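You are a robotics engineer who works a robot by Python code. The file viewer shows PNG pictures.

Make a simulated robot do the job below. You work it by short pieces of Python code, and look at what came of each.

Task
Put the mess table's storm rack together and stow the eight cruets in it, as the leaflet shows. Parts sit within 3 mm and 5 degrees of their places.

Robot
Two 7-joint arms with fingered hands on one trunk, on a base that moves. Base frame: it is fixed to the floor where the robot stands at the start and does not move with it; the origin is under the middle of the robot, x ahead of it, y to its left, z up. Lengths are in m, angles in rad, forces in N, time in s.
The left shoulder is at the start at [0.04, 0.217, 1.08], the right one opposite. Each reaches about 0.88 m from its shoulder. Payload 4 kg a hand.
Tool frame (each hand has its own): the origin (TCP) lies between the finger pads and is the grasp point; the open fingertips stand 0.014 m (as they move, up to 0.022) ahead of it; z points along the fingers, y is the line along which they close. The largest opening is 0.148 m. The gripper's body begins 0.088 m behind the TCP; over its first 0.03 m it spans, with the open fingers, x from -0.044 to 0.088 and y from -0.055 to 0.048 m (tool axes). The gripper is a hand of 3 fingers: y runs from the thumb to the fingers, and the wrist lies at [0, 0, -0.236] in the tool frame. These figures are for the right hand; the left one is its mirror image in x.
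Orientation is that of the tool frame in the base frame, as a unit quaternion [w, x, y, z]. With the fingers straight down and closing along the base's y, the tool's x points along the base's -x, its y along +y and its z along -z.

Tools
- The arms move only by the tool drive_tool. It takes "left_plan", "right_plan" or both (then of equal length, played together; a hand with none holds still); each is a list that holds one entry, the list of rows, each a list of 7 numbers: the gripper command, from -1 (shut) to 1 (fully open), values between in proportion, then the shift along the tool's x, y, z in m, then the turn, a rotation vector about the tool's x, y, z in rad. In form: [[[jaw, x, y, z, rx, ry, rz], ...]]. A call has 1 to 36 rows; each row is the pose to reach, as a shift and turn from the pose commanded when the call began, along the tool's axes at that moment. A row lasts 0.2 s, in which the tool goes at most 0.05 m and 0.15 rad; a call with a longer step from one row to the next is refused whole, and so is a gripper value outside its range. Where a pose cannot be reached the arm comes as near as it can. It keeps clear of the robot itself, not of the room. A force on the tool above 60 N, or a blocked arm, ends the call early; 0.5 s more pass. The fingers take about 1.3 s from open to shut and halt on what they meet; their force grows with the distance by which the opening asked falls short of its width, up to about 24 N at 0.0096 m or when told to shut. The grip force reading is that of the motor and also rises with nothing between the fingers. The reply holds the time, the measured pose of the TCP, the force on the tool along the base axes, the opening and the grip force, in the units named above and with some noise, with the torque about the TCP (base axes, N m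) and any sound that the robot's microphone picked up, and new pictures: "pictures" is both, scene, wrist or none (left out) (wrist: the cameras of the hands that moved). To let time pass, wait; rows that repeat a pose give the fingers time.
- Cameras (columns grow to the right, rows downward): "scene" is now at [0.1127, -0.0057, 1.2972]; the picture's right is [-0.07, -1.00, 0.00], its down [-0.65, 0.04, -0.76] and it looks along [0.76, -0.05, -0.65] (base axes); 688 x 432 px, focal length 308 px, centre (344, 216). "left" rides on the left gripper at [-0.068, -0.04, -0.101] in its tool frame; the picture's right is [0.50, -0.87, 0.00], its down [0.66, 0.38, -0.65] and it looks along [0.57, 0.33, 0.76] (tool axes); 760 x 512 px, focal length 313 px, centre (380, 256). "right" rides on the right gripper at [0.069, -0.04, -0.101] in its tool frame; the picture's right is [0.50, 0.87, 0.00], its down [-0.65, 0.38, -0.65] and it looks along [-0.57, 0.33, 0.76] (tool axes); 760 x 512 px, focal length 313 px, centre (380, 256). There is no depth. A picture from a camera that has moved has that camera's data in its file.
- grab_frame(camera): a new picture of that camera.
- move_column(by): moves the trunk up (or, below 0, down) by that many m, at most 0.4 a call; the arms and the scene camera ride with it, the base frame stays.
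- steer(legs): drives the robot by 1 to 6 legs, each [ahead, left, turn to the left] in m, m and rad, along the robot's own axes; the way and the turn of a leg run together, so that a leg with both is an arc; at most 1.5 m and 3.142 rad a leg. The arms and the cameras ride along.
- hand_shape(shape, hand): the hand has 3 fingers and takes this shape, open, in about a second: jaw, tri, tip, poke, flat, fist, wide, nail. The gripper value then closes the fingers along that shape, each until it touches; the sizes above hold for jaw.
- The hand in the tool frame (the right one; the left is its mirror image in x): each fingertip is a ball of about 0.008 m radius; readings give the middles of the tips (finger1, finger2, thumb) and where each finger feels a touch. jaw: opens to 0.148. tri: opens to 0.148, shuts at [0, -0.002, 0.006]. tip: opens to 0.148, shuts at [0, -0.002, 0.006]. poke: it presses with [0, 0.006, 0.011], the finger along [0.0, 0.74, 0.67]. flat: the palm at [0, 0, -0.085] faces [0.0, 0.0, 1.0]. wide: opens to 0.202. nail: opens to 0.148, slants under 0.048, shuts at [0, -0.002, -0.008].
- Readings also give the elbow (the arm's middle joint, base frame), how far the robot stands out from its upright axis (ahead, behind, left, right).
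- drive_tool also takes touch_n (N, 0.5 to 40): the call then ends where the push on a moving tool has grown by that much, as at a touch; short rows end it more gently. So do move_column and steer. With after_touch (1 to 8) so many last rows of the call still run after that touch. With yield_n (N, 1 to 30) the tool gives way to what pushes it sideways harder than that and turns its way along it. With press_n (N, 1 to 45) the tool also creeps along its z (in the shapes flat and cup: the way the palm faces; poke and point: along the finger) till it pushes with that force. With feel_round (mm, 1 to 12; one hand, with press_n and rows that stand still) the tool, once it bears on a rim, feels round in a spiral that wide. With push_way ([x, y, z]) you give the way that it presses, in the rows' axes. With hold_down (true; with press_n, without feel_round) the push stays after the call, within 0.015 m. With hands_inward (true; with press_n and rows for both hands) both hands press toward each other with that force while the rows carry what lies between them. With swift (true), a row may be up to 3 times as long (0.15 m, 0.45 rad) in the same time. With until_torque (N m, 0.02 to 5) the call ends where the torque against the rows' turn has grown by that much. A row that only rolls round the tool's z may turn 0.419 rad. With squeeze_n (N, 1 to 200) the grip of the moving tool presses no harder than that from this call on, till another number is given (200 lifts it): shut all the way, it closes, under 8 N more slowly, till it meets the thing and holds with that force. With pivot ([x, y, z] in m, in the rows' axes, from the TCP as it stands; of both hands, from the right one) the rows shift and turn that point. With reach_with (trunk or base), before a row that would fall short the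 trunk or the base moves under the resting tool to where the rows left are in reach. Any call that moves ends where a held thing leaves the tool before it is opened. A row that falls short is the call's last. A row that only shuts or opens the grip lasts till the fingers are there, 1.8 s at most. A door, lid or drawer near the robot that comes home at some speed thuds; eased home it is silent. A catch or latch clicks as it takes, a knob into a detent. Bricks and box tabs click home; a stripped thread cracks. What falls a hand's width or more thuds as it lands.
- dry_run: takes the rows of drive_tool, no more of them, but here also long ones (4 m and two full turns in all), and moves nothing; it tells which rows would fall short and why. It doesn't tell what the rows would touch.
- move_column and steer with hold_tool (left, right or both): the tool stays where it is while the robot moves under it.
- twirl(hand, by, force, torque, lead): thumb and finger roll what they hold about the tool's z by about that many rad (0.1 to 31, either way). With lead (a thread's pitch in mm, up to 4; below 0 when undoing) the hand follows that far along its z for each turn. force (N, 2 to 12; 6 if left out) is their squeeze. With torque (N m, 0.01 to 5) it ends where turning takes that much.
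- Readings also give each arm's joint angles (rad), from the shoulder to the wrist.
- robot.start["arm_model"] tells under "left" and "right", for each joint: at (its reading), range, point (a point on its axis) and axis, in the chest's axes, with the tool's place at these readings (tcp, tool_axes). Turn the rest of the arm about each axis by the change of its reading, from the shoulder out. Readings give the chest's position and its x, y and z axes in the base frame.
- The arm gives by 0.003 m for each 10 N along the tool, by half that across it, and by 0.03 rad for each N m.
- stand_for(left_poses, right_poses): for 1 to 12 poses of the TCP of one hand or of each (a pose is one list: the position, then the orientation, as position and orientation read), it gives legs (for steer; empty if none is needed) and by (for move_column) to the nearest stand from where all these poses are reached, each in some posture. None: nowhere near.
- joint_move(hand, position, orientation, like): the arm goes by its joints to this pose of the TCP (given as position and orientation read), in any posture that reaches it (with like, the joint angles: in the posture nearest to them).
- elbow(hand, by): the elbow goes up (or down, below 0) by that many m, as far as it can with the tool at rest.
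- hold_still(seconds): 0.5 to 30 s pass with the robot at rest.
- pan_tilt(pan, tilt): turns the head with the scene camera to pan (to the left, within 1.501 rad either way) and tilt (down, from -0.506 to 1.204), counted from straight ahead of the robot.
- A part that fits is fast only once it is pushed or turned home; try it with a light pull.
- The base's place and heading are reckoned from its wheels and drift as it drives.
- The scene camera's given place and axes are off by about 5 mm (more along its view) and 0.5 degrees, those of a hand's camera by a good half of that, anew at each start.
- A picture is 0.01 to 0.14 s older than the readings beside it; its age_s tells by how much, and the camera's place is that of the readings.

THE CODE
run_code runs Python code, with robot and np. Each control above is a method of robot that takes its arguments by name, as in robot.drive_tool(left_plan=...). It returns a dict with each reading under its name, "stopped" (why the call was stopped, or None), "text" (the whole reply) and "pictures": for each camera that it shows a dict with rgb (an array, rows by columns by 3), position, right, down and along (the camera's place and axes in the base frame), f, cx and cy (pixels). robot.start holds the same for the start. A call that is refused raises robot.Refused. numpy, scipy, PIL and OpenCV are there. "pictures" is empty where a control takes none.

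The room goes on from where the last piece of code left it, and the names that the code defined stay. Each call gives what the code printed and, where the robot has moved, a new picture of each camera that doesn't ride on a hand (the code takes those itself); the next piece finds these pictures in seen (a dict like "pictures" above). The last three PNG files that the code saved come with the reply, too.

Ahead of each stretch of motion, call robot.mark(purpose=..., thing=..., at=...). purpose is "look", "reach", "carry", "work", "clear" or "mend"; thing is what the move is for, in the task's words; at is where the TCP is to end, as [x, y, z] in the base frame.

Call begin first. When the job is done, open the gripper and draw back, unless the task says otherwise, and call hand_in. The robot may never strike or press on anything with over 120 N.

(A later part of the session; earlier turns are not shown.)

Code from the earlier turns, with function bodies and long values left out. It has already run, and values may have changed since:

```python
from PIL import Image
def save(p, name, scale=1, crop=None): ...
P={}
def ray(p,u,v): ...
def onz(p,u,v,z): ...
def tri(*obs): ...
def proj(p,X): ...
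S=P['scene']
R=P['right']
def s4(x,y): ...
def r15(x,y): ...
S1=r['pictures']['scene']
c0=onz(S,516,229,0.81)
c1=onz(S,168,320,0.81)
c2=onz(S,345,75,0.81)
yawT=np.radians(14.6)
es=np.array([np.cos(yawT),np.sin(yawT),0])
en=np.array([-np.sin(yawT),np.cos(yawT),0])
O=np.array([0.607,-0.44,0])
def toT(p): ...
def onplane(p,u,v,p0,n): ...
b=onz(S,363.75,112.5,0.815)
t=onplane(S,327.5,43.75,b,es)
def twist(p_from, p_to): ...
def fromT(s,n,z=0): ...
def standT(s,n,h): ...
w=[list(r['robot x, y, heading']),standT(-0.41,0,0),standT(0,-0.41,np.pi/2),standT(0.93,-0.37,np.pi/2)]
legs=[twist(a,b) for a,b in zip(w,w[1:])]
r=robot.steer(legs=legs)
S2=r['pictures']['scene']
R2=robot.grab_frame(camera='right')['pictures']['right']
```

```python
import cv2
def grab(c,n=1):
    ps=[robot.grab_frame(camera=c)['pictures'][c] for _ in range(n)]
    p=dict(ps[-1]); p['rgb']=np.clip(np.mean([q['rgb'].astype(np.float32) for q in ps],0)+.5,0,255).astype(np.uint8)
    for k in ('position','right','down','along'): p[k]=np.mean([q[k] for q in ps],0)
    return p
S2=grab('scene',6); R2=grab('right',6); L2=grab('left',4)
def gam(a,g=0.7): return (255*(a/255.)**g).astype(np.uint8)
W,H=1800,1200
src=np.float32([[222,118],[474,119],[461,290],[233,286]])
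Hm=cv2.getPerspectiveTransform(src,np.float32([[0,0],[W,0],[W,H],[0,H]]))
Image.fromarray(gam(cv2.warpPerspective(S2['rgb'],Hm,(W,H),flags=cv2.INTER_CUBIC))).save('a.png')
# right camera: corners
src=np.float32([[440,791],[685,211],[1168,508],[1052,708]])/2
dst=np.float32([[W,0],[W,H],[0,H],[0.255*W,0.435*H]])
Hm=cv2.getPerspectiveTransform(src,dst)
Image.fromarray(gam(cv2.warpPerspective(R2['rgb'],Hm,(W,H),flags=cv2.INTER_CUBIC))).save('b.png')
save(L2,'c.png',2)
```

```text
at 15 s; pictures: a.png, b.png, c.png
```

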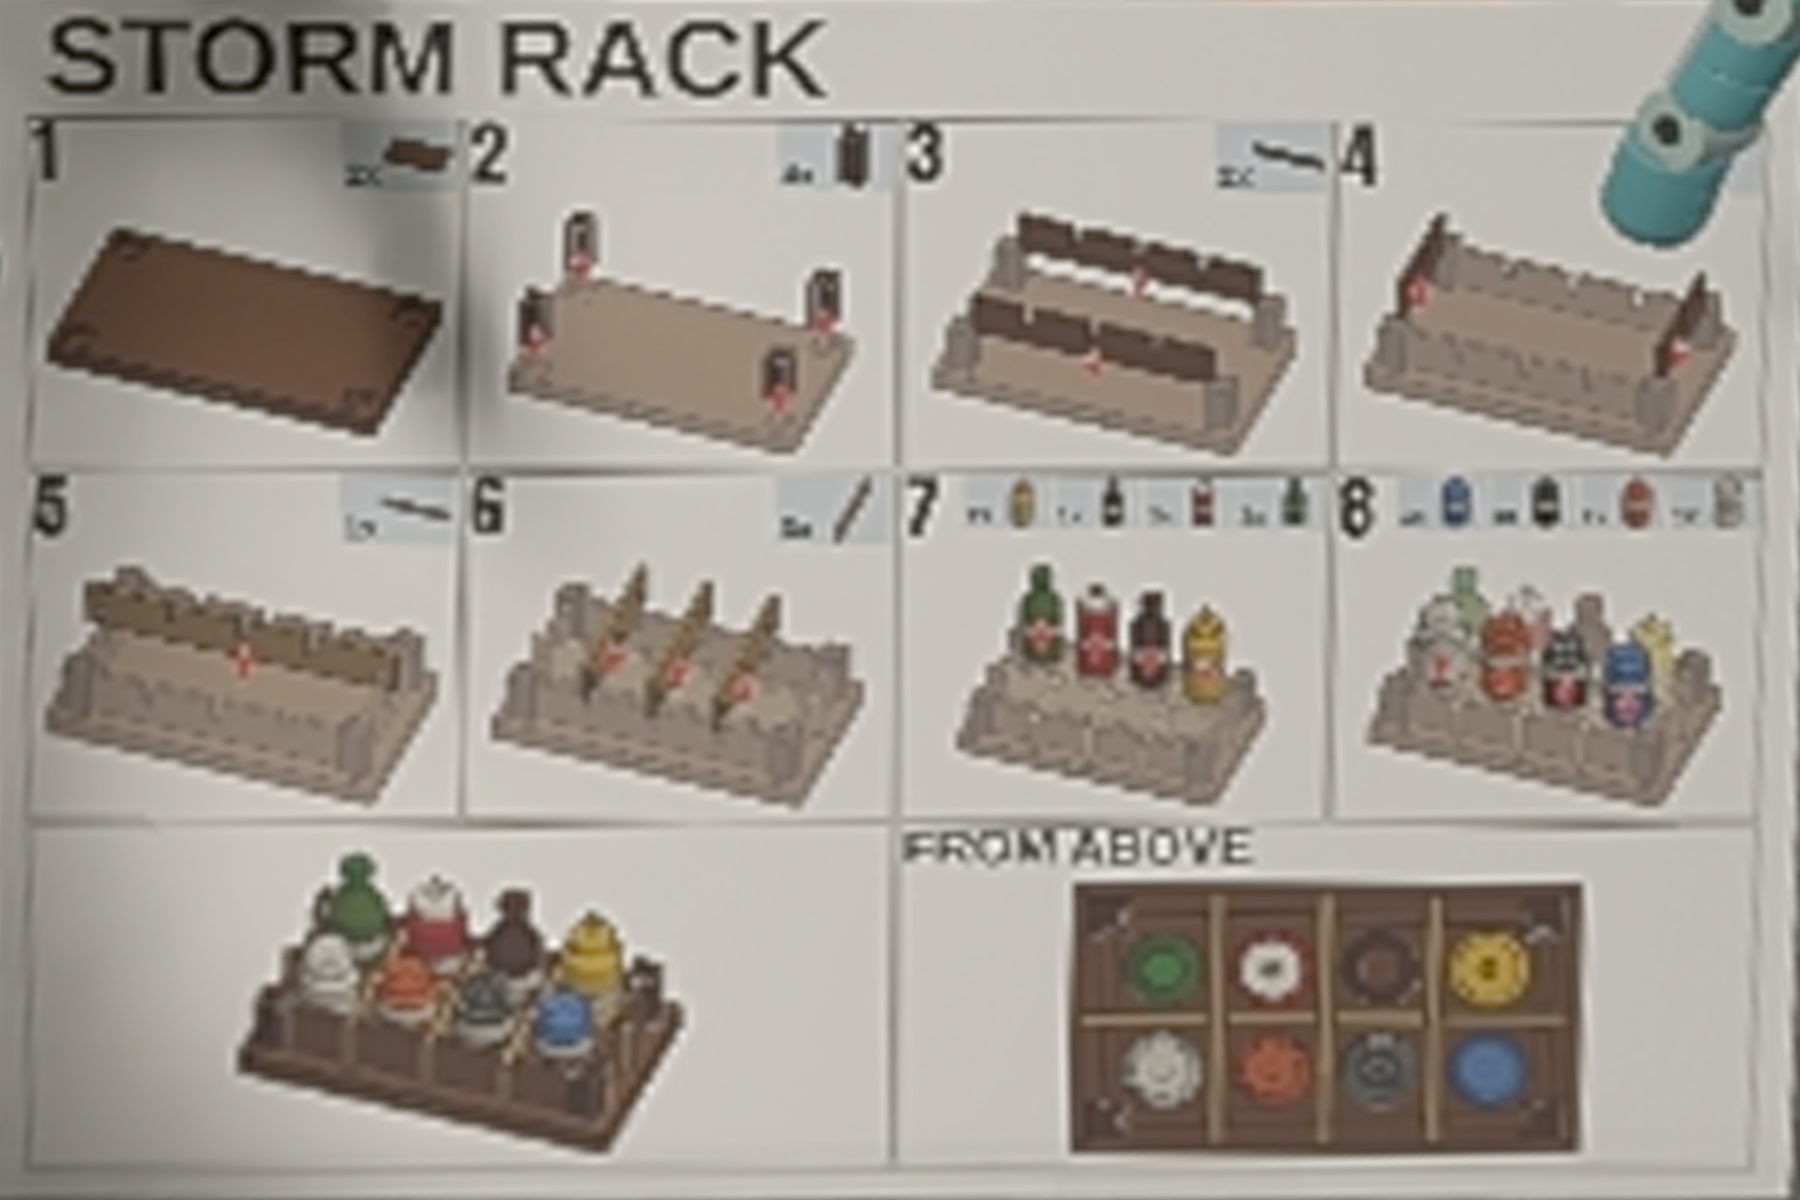

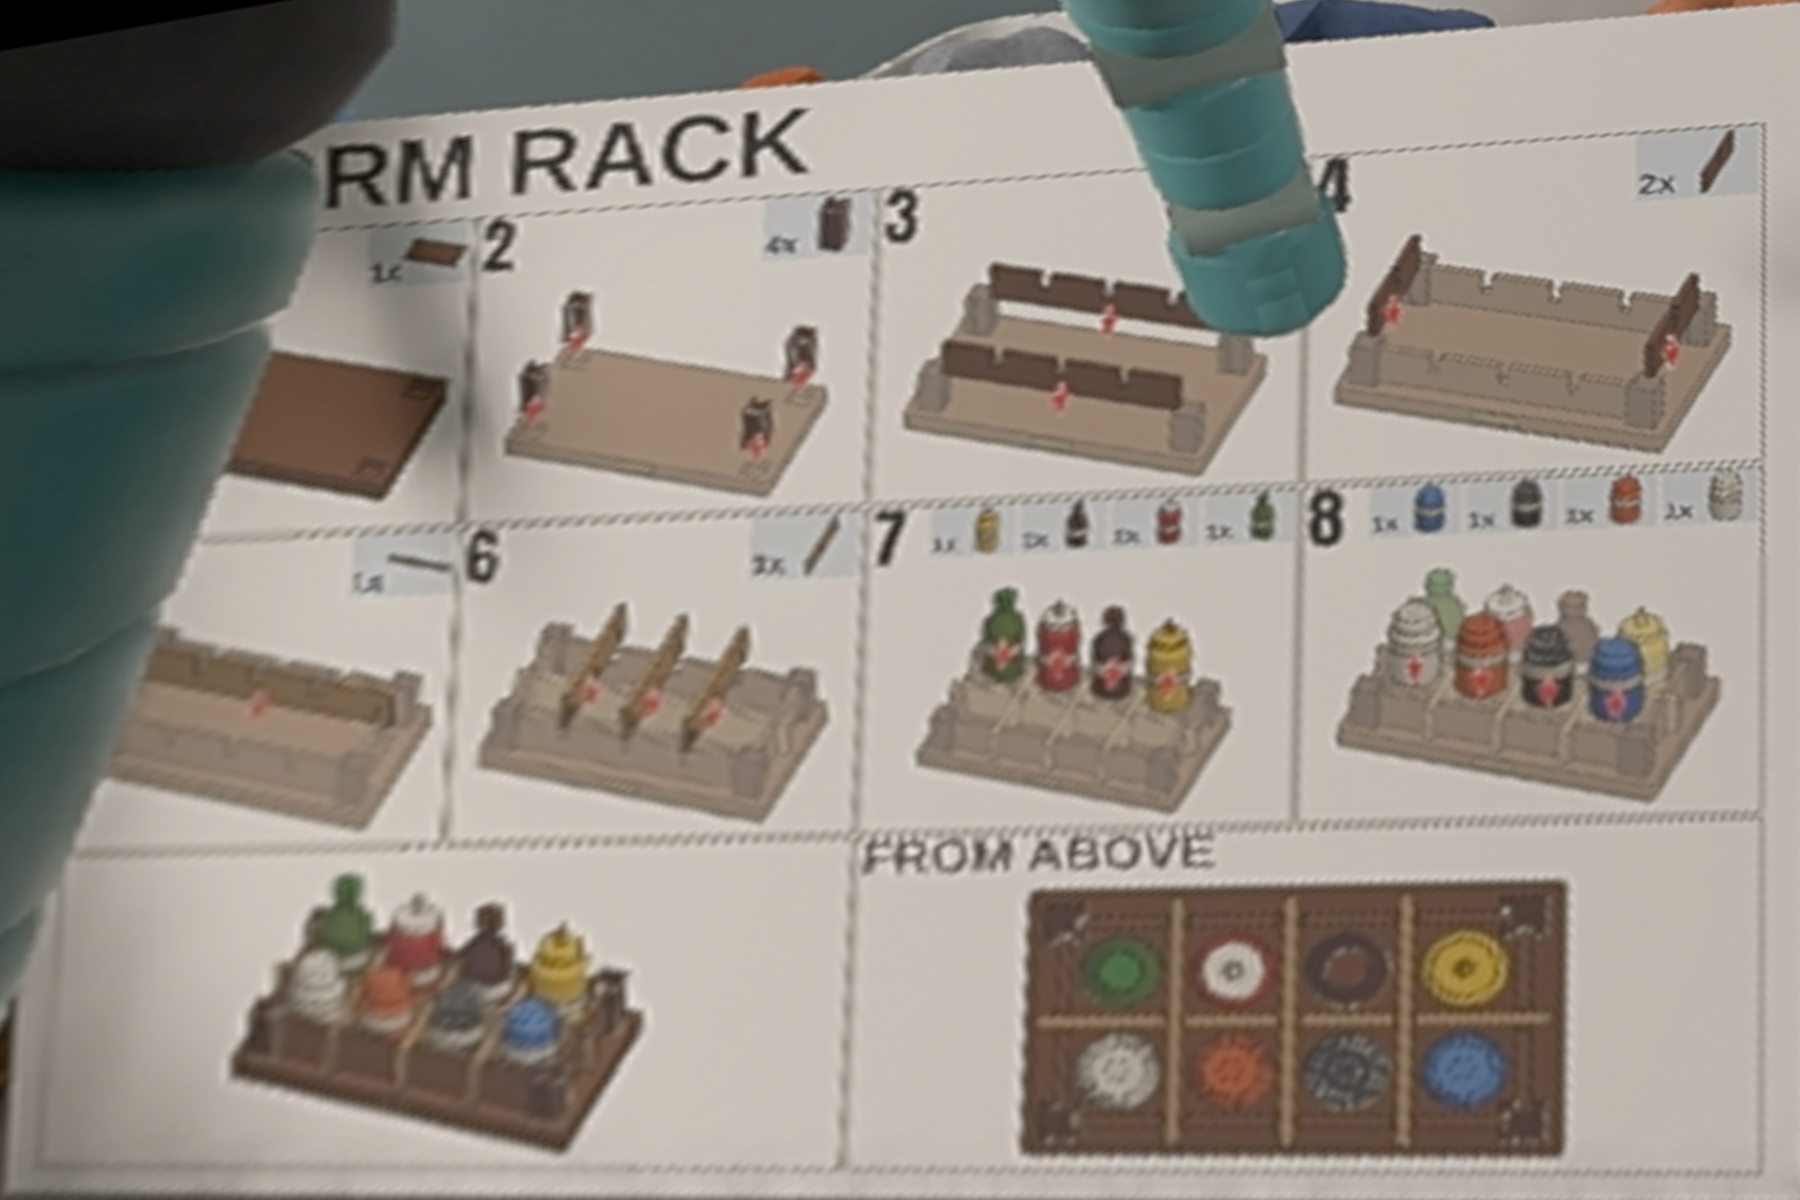

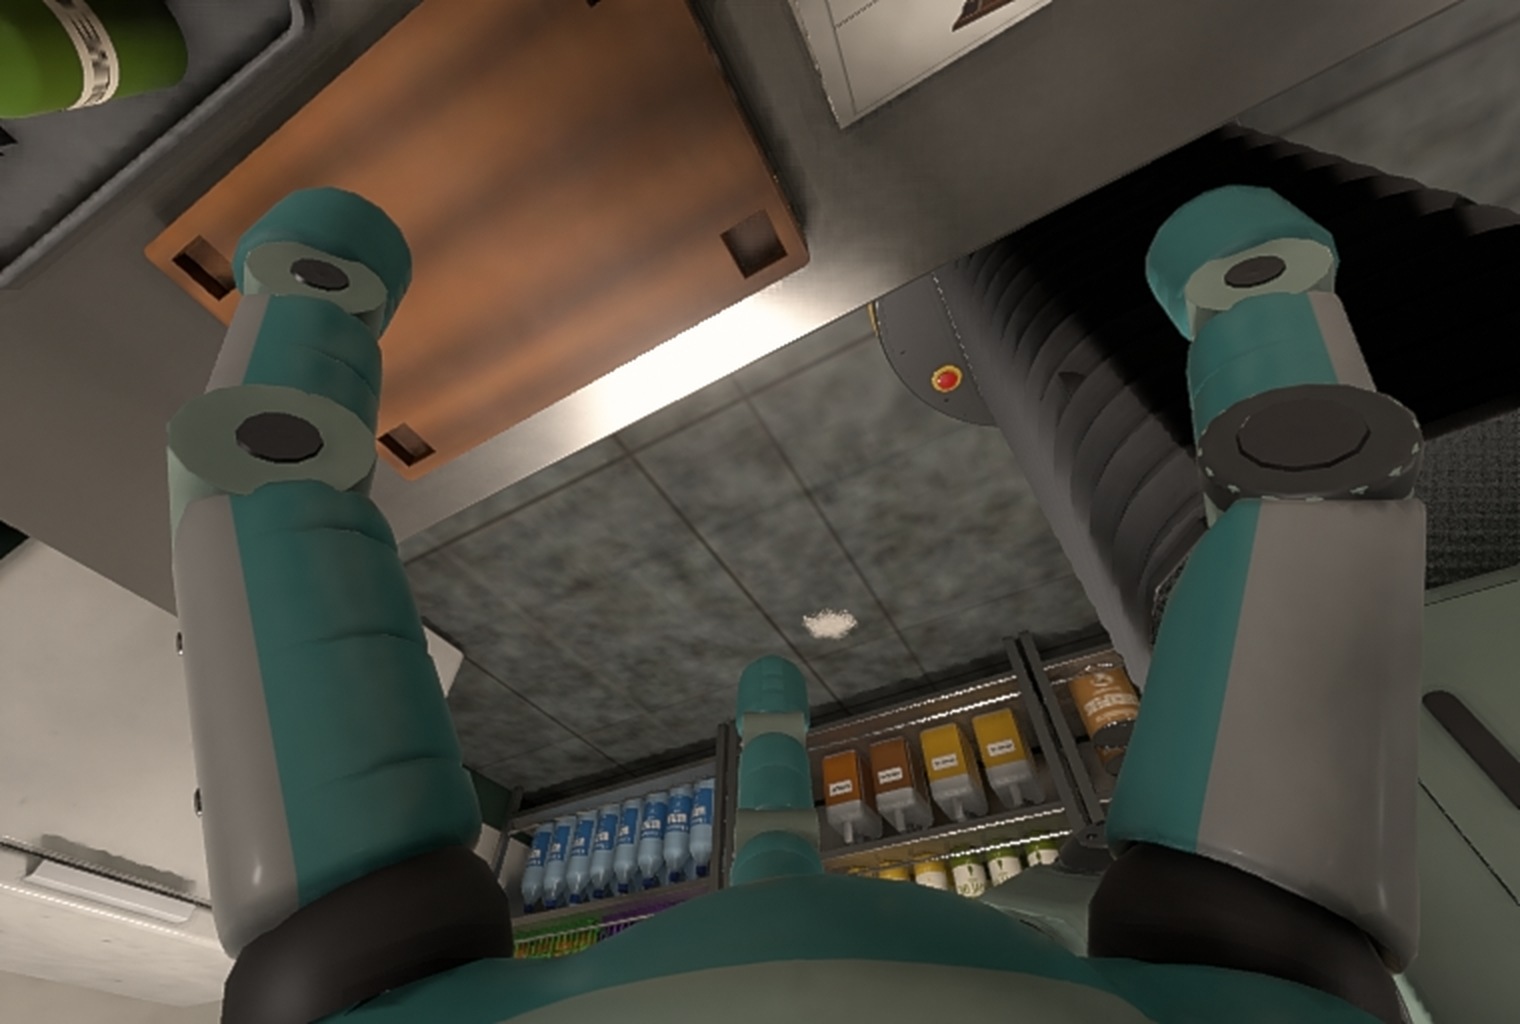

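```python
def tang(p,u,v,c=(0,0)):
    o,d=ray(p,u,v); dd=d[:2]/np.linalg.norm(d[:2]); t=(np.array(c)-o[:2])@dd
    q=o+d*t/np.linalg.norm(d[:2]); return q, np.linalg.norm(q[:2]-c)
L=P['left']
for x,y in [(695,160),(740,290),(800,430),(850,510),(860,70),(1000,115),(1130,152),(650,200),(690,310),(790,35)]:
    print('L',x,y,tang(L,x/1.5,y/1.5))
for x,y in [(750,15),(850,50),(1000,85),(1130,112),(675,5),(780,52)]:
    print('R',x,y,tang(R,x/1.5,y/1.5))
for z in (0.8,0.85,0.9,0.95): print(z,onz(S,330,393,z),onz(S,200,425,z),onz(S,455,415,z), onz(S1,295,354,z))
a=Image.fromarray(gam(S2['rgb'],0.5)).resize((688*2,432*2),Image.LANCZOS); a.save('a.png')
a=Image.fromarray(gam(L['rgb'],0.5)).resize((760*2,512*2),Image.LANCZOS); a.save('b.png')
a=Image.fromarray(gam(S['rgb'],0.5)).resize((688*2,432*2),Image.LANCZOS); a.save('c.png')
```

```text
L 695 160 (array([-0.0192,  0.086 , -0.3093]), np.float64(0.08810500627901727))
L 740 290 (array([-0.0159,  0.1508,  0.416 ]), np.float64(0.1516748231852105))
L 800 430 (array([-0.0122,  0.1692,  0.7714]), np.float64(0.1696853043001204))
L 850 510 (array([-0.0141,  0.1607,  0.8959]), np.float64(0.16135326035476877))
L 860 70 (array([ 0.1757, -0.1657,  0.2364]), np.float64(0.24149827404477553))
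L 1000 115 (array([ 0.175 , -0.1655,  0.5829]), np.float64(0.24085535647506015))
L 1130 152 (array([ 0.178 , -0.1665,  0.7478]), np.float64(0.24368420434096036))
L 650 200 (array([ 0.0178,  0.2452, -0.1073]), np.float64(0.24586055321860967))
L 690 310 (array([0.018 , 0.2456, 0.4574]), np.float64(0.24627555932214001))
L 790 35 (array([ 0.1987, -0.1722, -0.1045]), np.float64(0.26290190345622994))
R 750 15 (array([0.2197, 0.086 , 0.0949]), np.float64(0.23596994455443307))
R 850 50 (array([0.2353, 0.0816, 0.5385]), np.float64(0.24901018528271449))
R 1000 85 (array([0.2332, 0.0823, 0.7833]), np.float64(0.24728954955619695))
R 1130 112 (array([0.2306, 0.0831, 0.8877]), np.float64(0.24509703035419705))
R 675 5 (array([ 0.2337,  0.0821, -0.6486]), np.float64(0.24770249388915203))
R 780 52 (array([0.2611, 0.0712, 0.3808]), np.float64(0.270614841747939))
0.8 [0.29   0.0028 0.8   ] [0.2615 0.1835 0.8   ] [ 0.2493 -0.1725  0.8   ] [ 0.2288 -0.1798  0.8   ]
0.85 [0.2721 0.0019 0.85  ] [0.2465 0.1645 0.85  ] [ 0.2356 -0.1557  0.85  ] [ 0.2126 -0.1686  0.85  ]
0.9 [0.2543 0.0011 0.9   ] [0.2316 0.1455 0.9   ] [ 0.2219 -0.139   0.9   ] [ 0.1964 -0.1573  0.9   ]
0.95 [0.2365 0.0002 0.95  ] [0.2166 0.1264 0.95  ] [ 0.2081 -0.1222  0.95  ] [ 0.1803 -0.1461  0.95  ]
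at 15 s; pictures: a.png, b.png, c.png
```

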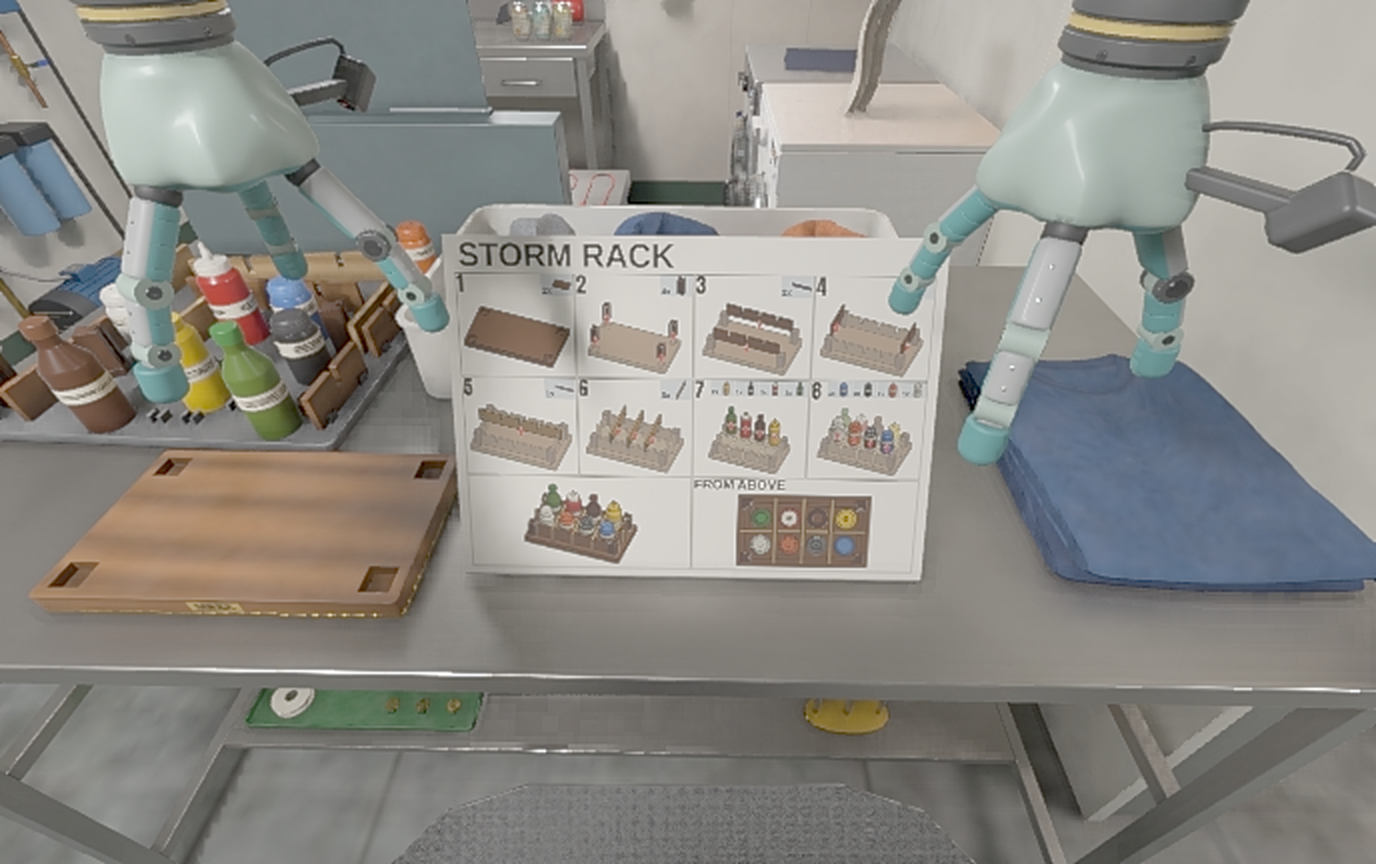

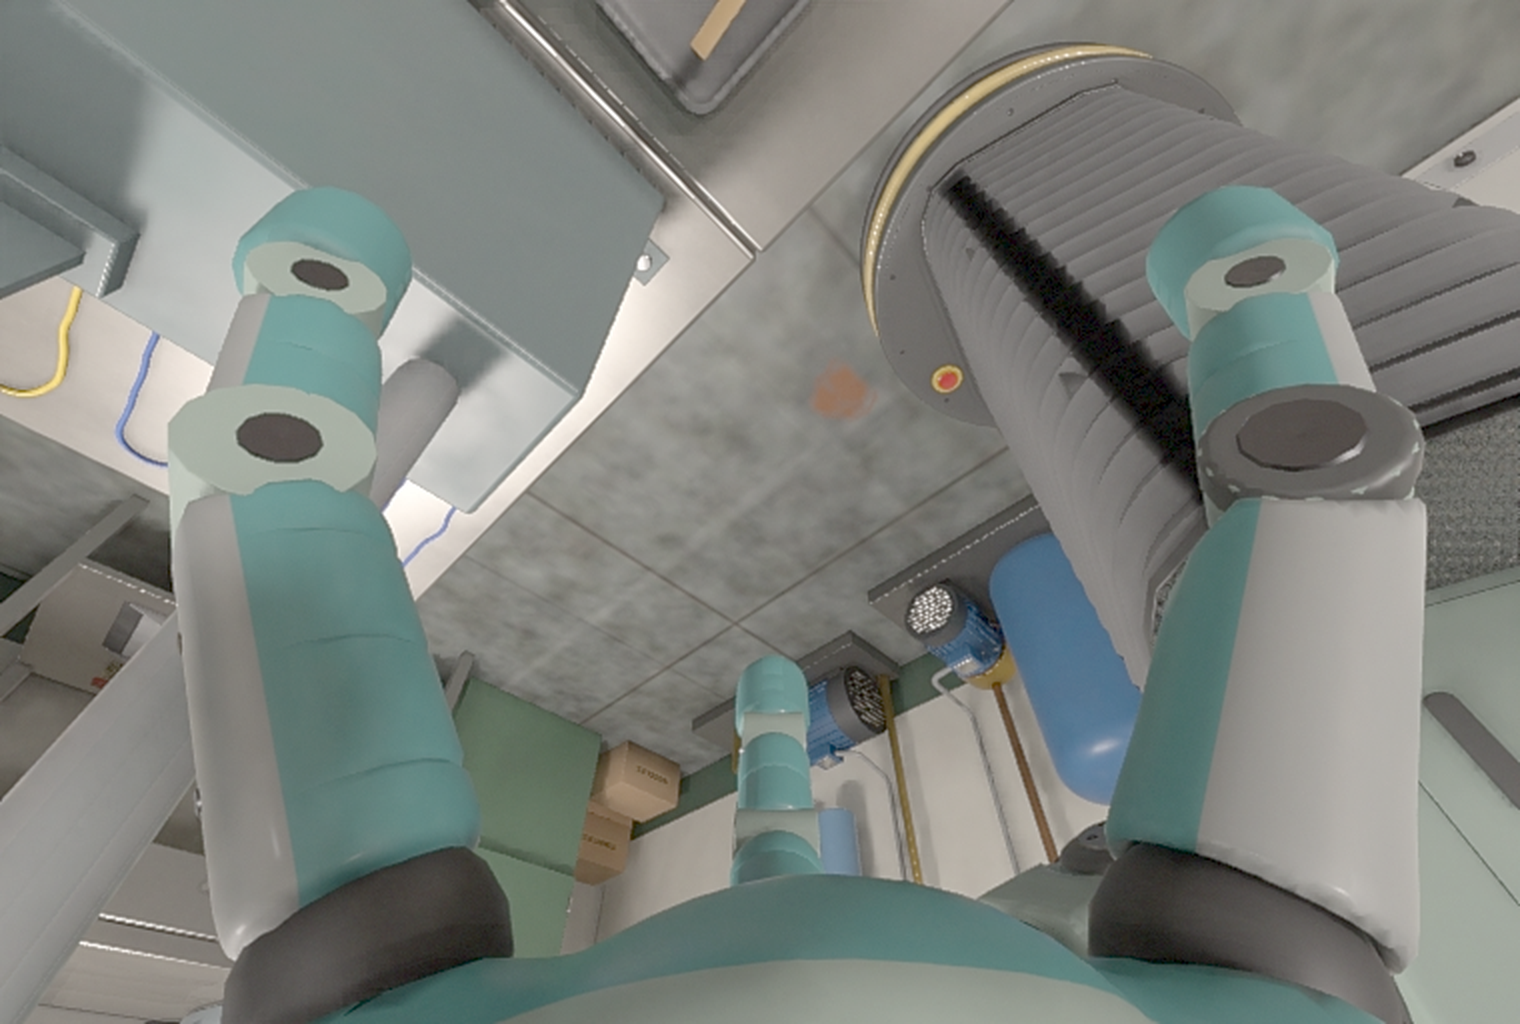

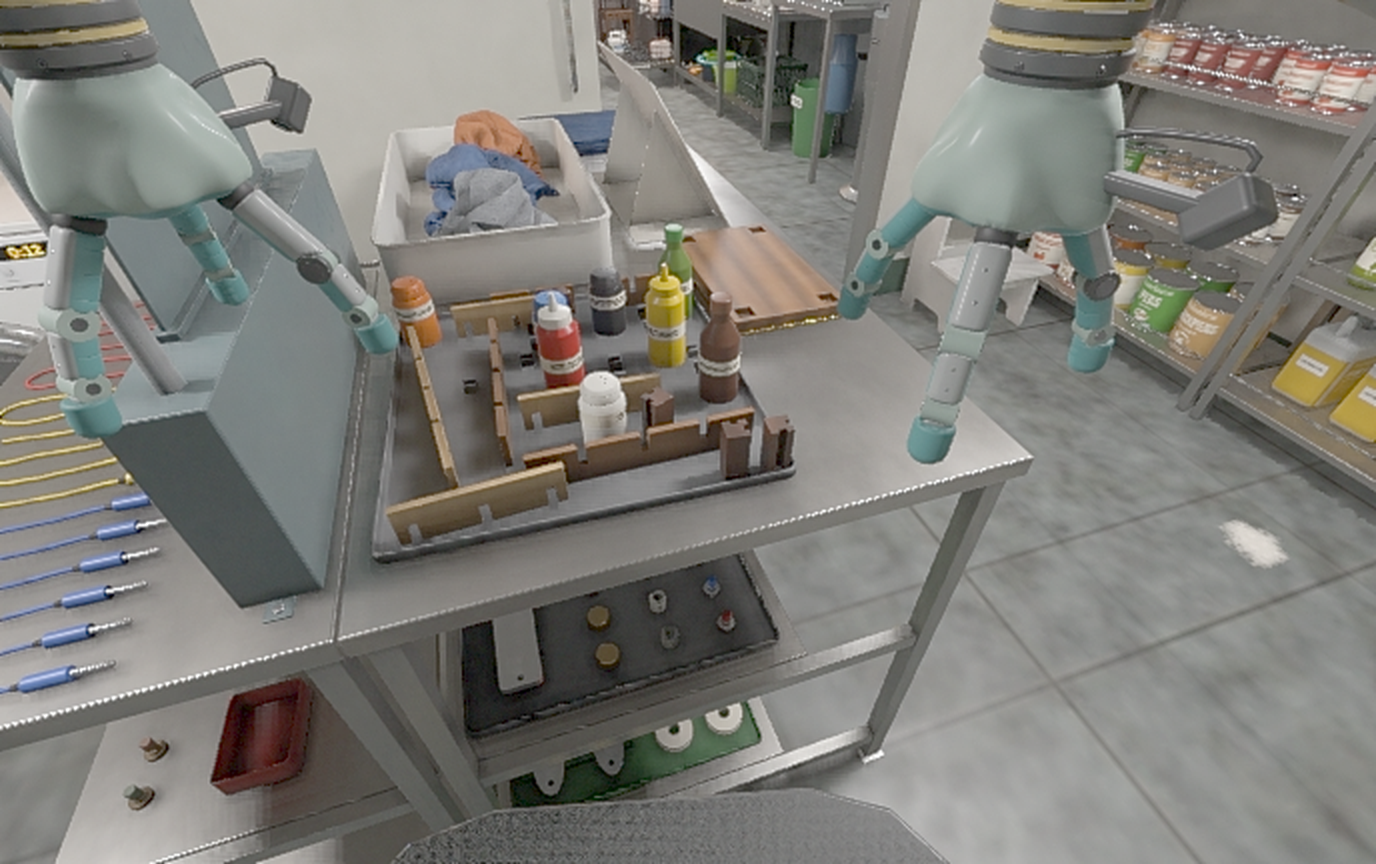

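```python
print(toT([1.6196,-0.5863,0]))
for x,y in [(10,668),(690,682),(1370,690)]:
    print(toT(onz(S2,x/2,y/2,0.81)))
for x,y in [(30,597),(398,603),(455,455),(163,452)]:
    print('base',toT(onz(S2,x/2,y/2,0.832)))
# table height from the edge seen by two cameras
for z in (0.79,0.80,0.81,0.82):
    print(z, toT(onz(S2,690/2,680/2,z))[1], toT(onz(R2,1000/2,197/2,z))[1], toT(onz(L2,1000/2,238/2,z))[1])
print(tri((S2,398/2,603/2),(L2,808/2,260/2)), tri((S2,30/2,597/2),(L2,410/2,482/2)), tri((S2,163/2,452/2),(L2,145/2,250/2)))
print(tri((S2,921/2,578/2),(R2,685/2,211/2)),tri((S2,466/2,572/2),(L2,843/2,128/2)))
```

```text
[ 0.943  -0.3968  0.    ]
[ 0.3833 -0.0257  0.81  ]
[ 0.9471 -0.0392  0.81  ]
[ 1.4966 -0.0474  0.81  ]
base [0.3727 0.028  0.832 ]
base [0.6951 0.0212 0.832 ]
base [0.6925 0.2064 0.832 ]
base [0.3719 0.2118 0.832 ]
0.79 -0.02750221615609239 -0.03617213405419319 -0.050052642948576746
0.8 -0.03251240409666541 -0.036568797115474894 -0.04550793249055592
0.81 -0.03752259203723859 -0.036965460176756566 -0.04096322203253512
0.82 -0.042532779977811554 -0.037362123238038183 -0.03641851157451429
(array([ 1.2804, -0.2488,  0.841 ]), [0.0, 0.0]) (array([ 0.9732, -0.323 ,  0.8435]), [0.0019, 0.0019]) (array([ 0.9247, -0.1461,  0.8386]), [0.0009, 0.0009])
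(array([ 1.7153, -0.0933,  0.8187]), [0.0011, 0.0011]) (array([ 1.3111, -0.1951,  0.824 ]), [0.0014, 0.0014])
at 15 s; pictures: none, as the robot has not moved
```

```python
robot.mark(purpose='reach',thing='posts',at=list(fromT(0.19,0.15,1.096)))
r=robot.steer(legs=[[0.08,0.53,-0.02]])
print(r['text'])
S3=grab('scene',6); R3=grab('right',6); L3=grab('left',3)
def show(p,name,scale=2,crop=None,g=0.7):
    im=Image.fromarray(gam(p['rgb'],g))
    if crop: im=im.crop(crop)
    im.resize((int(im.width*scale),int(im.height*scale)),Image.LANCZOS).save(name)
show(S3,'a.png',4,(130,50,530,320)); show(R3,'b.png',2)
```

```text
time: 18.4
left_position: [0.7408, -0.2401, 1.0976]
left_orientation: [0.001, 0.784, -0.621, 0.0]
left_ft_force: [-0.5, -0.1, 0.5]
left_ft_torque: [0.01, 0.04, 0.0]
left_grip_width: 0.148
left_gripper_force: 0.0
left_shape: jaw
left_fingertips: [[-0.0713, 0.0409, 0.006], [0.0705, 0.0413, 0.0064], [-0.0003, -0.0821, 0.0057]]
left_joint angles: [2.182, 0.749, -1.663, 1.639, -1.976, 2.36, -1.513]
left_elbow: [0.5921, -0.4625, 1.2438]
right_position: [1.1773, -0.1875, 1.0954]
right_orientation: [0.001, 0.784, -0.621, 0.0]
right_ft_force: [-0.3, -0.5, -0.6]
right_ft_torque: [-0.03, 0.0, -0.01]
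right_grip_width: 0.148
right_gripper_force: 0.0
right_shape: jaw
right_fingertips: [[0.0709, 0.0401, 0.006], [-0.0713, 0.0405, 0.0061], [-0.0001, -0.0816, 0.0058]]
right_joint angles: [2.063, 0.689, -1.401, 1.827, -2.018, 2.471, 1.871]
right_elbow: [1.4315, -0.241, 1.226]
trunk travel left (down, up): [-0.25, 0.256]
robot x, y, heading: [1.0864, -0.6308, 1.799]
stands out: [0.554, 0.276, 0.512, 0.497]
chest position: [1.0858, -0.6268, 1.0793]
chest axes: [[-0.2293, 0.9734, -0.0041], [-0.9734, -0.2293, 0.0015], [0.0005, 0.0043, 1.0]]
head pan, tilt: [-0.002, 0.719]
at 18 s; pictures: scene, a.png, b.png
```

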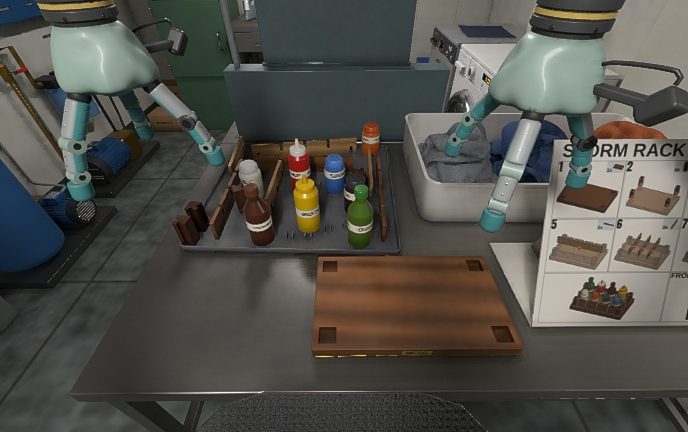

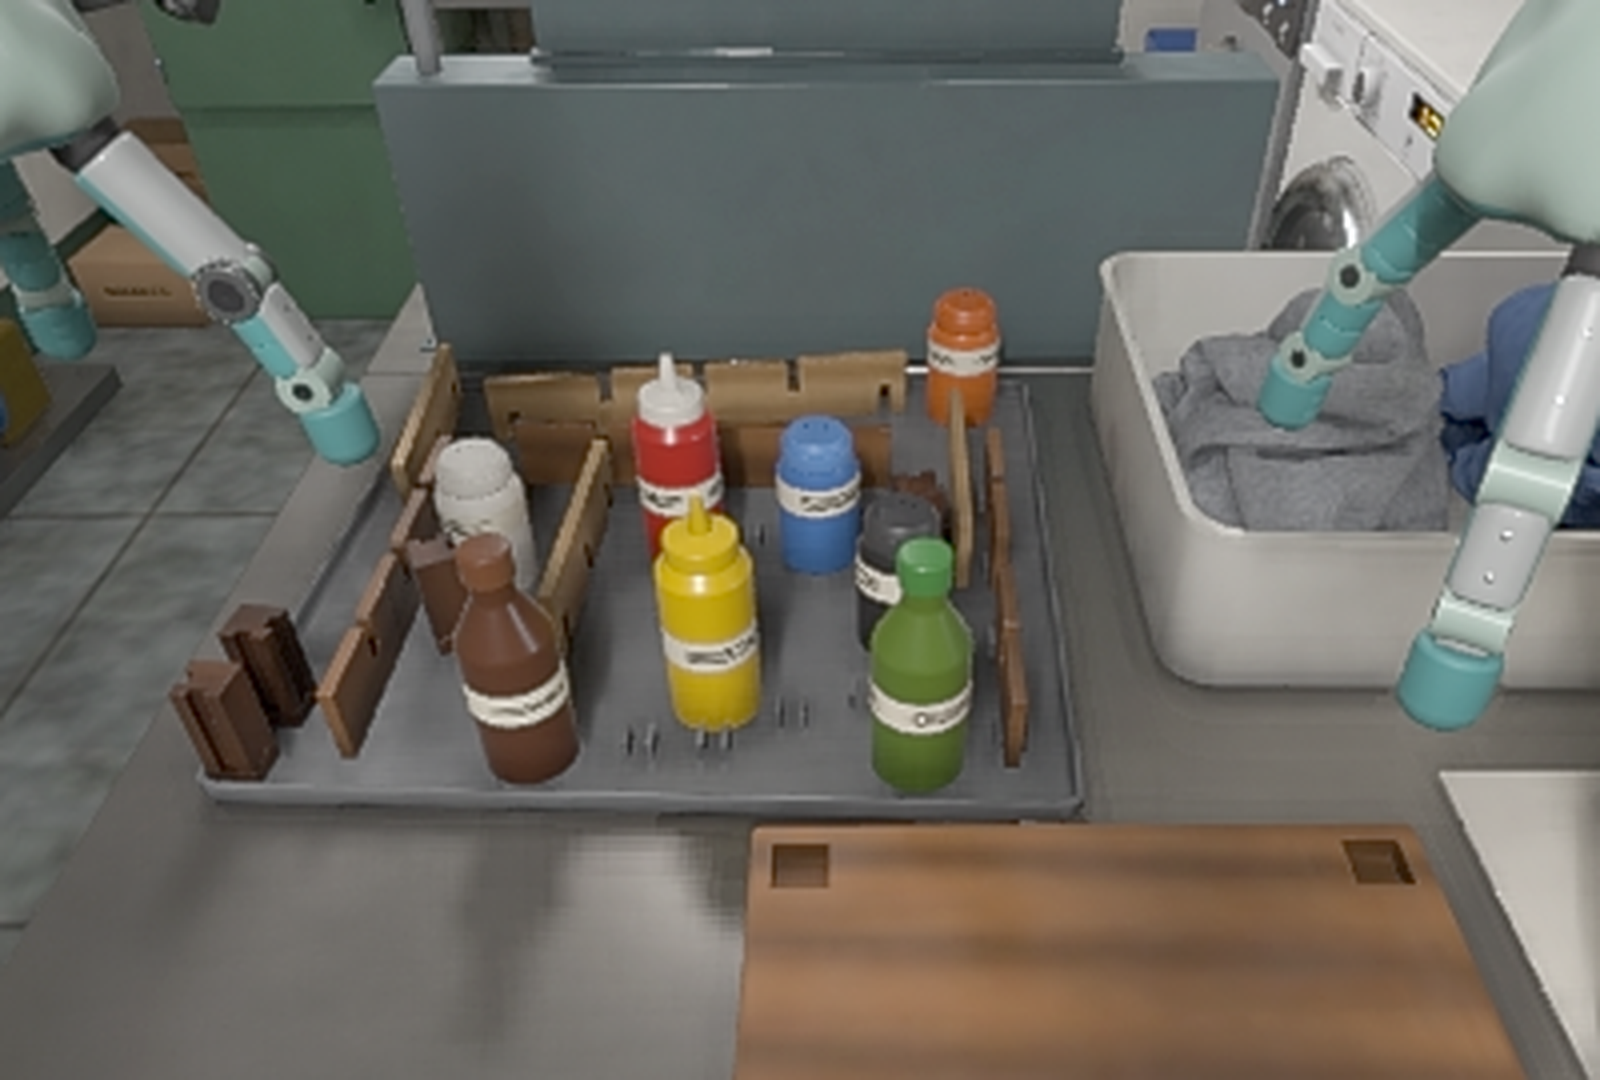

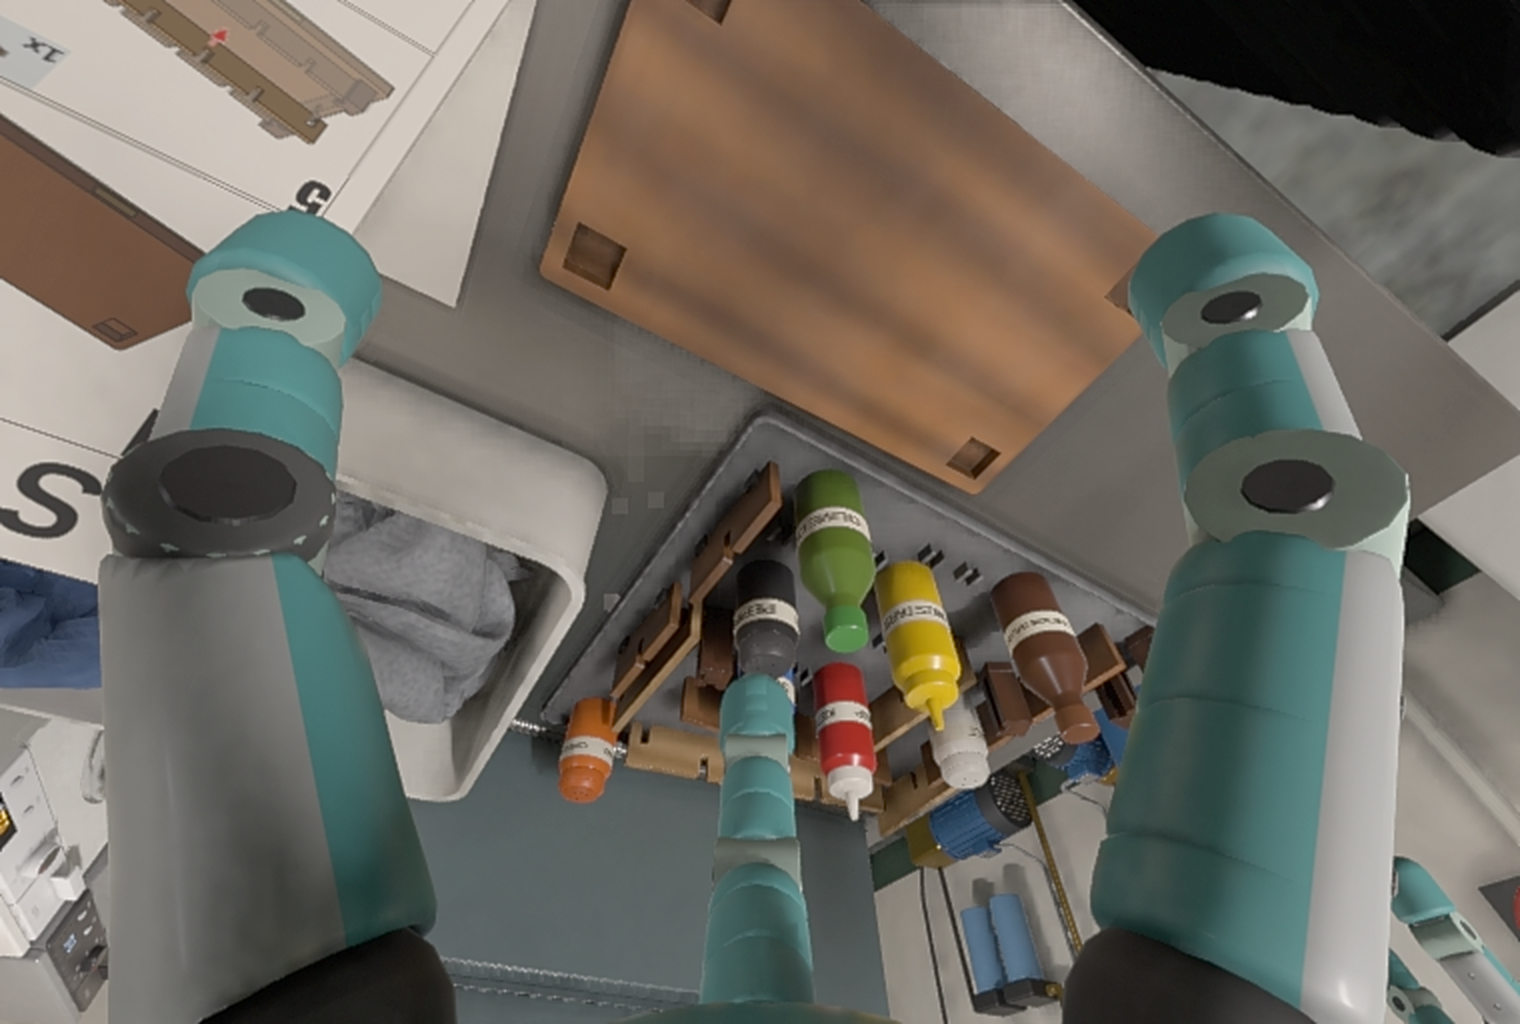

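```python
from PIL import ImageDraw
def zoom(p,crop,scale,name=None,g=0.6,grid=10,segs=None,pts=None,rot=False):
    x0,y0,x1,y1=crop
    M=np.array([[scale,0,-(x0)*scale+0.5*scale-0.5],[0,scale,-(y0)*scale+0.5*scale-0.5]],float)
    a=cv2.warpAffine(gam(p['rgb'],g),M,(int((x1-x0)*scale),int((y1-y0)*scale)),flags=cv2.INTER_CUBIC)
    # image coordinate u (continuous, pixel i spans i..i+1) -> (u-x0)*scale
    im=Image.fromarray(a); d=ImageDraw.Draw(im)
    if grid:
        for x in range(int(np.ceil(x0/grid)*grid),x1,grid):
            d.line([((x-x0)*scale,0),((x-x0)*scale,8)],fill=(255,255,0)); d.text(((x-x0)*scale+2,8),str(x),fill=(255,255,0))
        for y in range(int(np.ceil(y0/grid)*grid),y1,grid):
            d.line([(0,(y-y0)*scale),(8,(y-y0)*scale)],fill=(255,255,0)); d.text((10,(y-y0)*scale-4),str(y),fill=(255,255,0))
    if segs is not None:
        for s in segs:
            (a0,b0),(a1,b1)=s[0],s[1]; d.line([((a0-x0)*scale,(b0-y0)*scale),((a1-x0)*scale,(b1-y0)*scale)],fill=s[2] if len(s)>2 else (0,255,0))
    if pts is not None:
        for q in pts:
            u,v=(q[0]-x0)*scale,(q[1]-y0)*scale; c=q[2] if len(q)>2 else (0,255,0)
            d.ellipse([u-1.2,v-1.2,u+1.2,v+1.2],fill=c)
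    if name: im.save(name)
    return im
zoom(S3,(165,110,405,265),7,'a.png'); zoom(S,(180,125,410,290),7,'b.png'); zoom(R3,(260,190,600,430),5,'c.png')
```

```text
at 18 s; pictures: a.png, b.png, c.png
```

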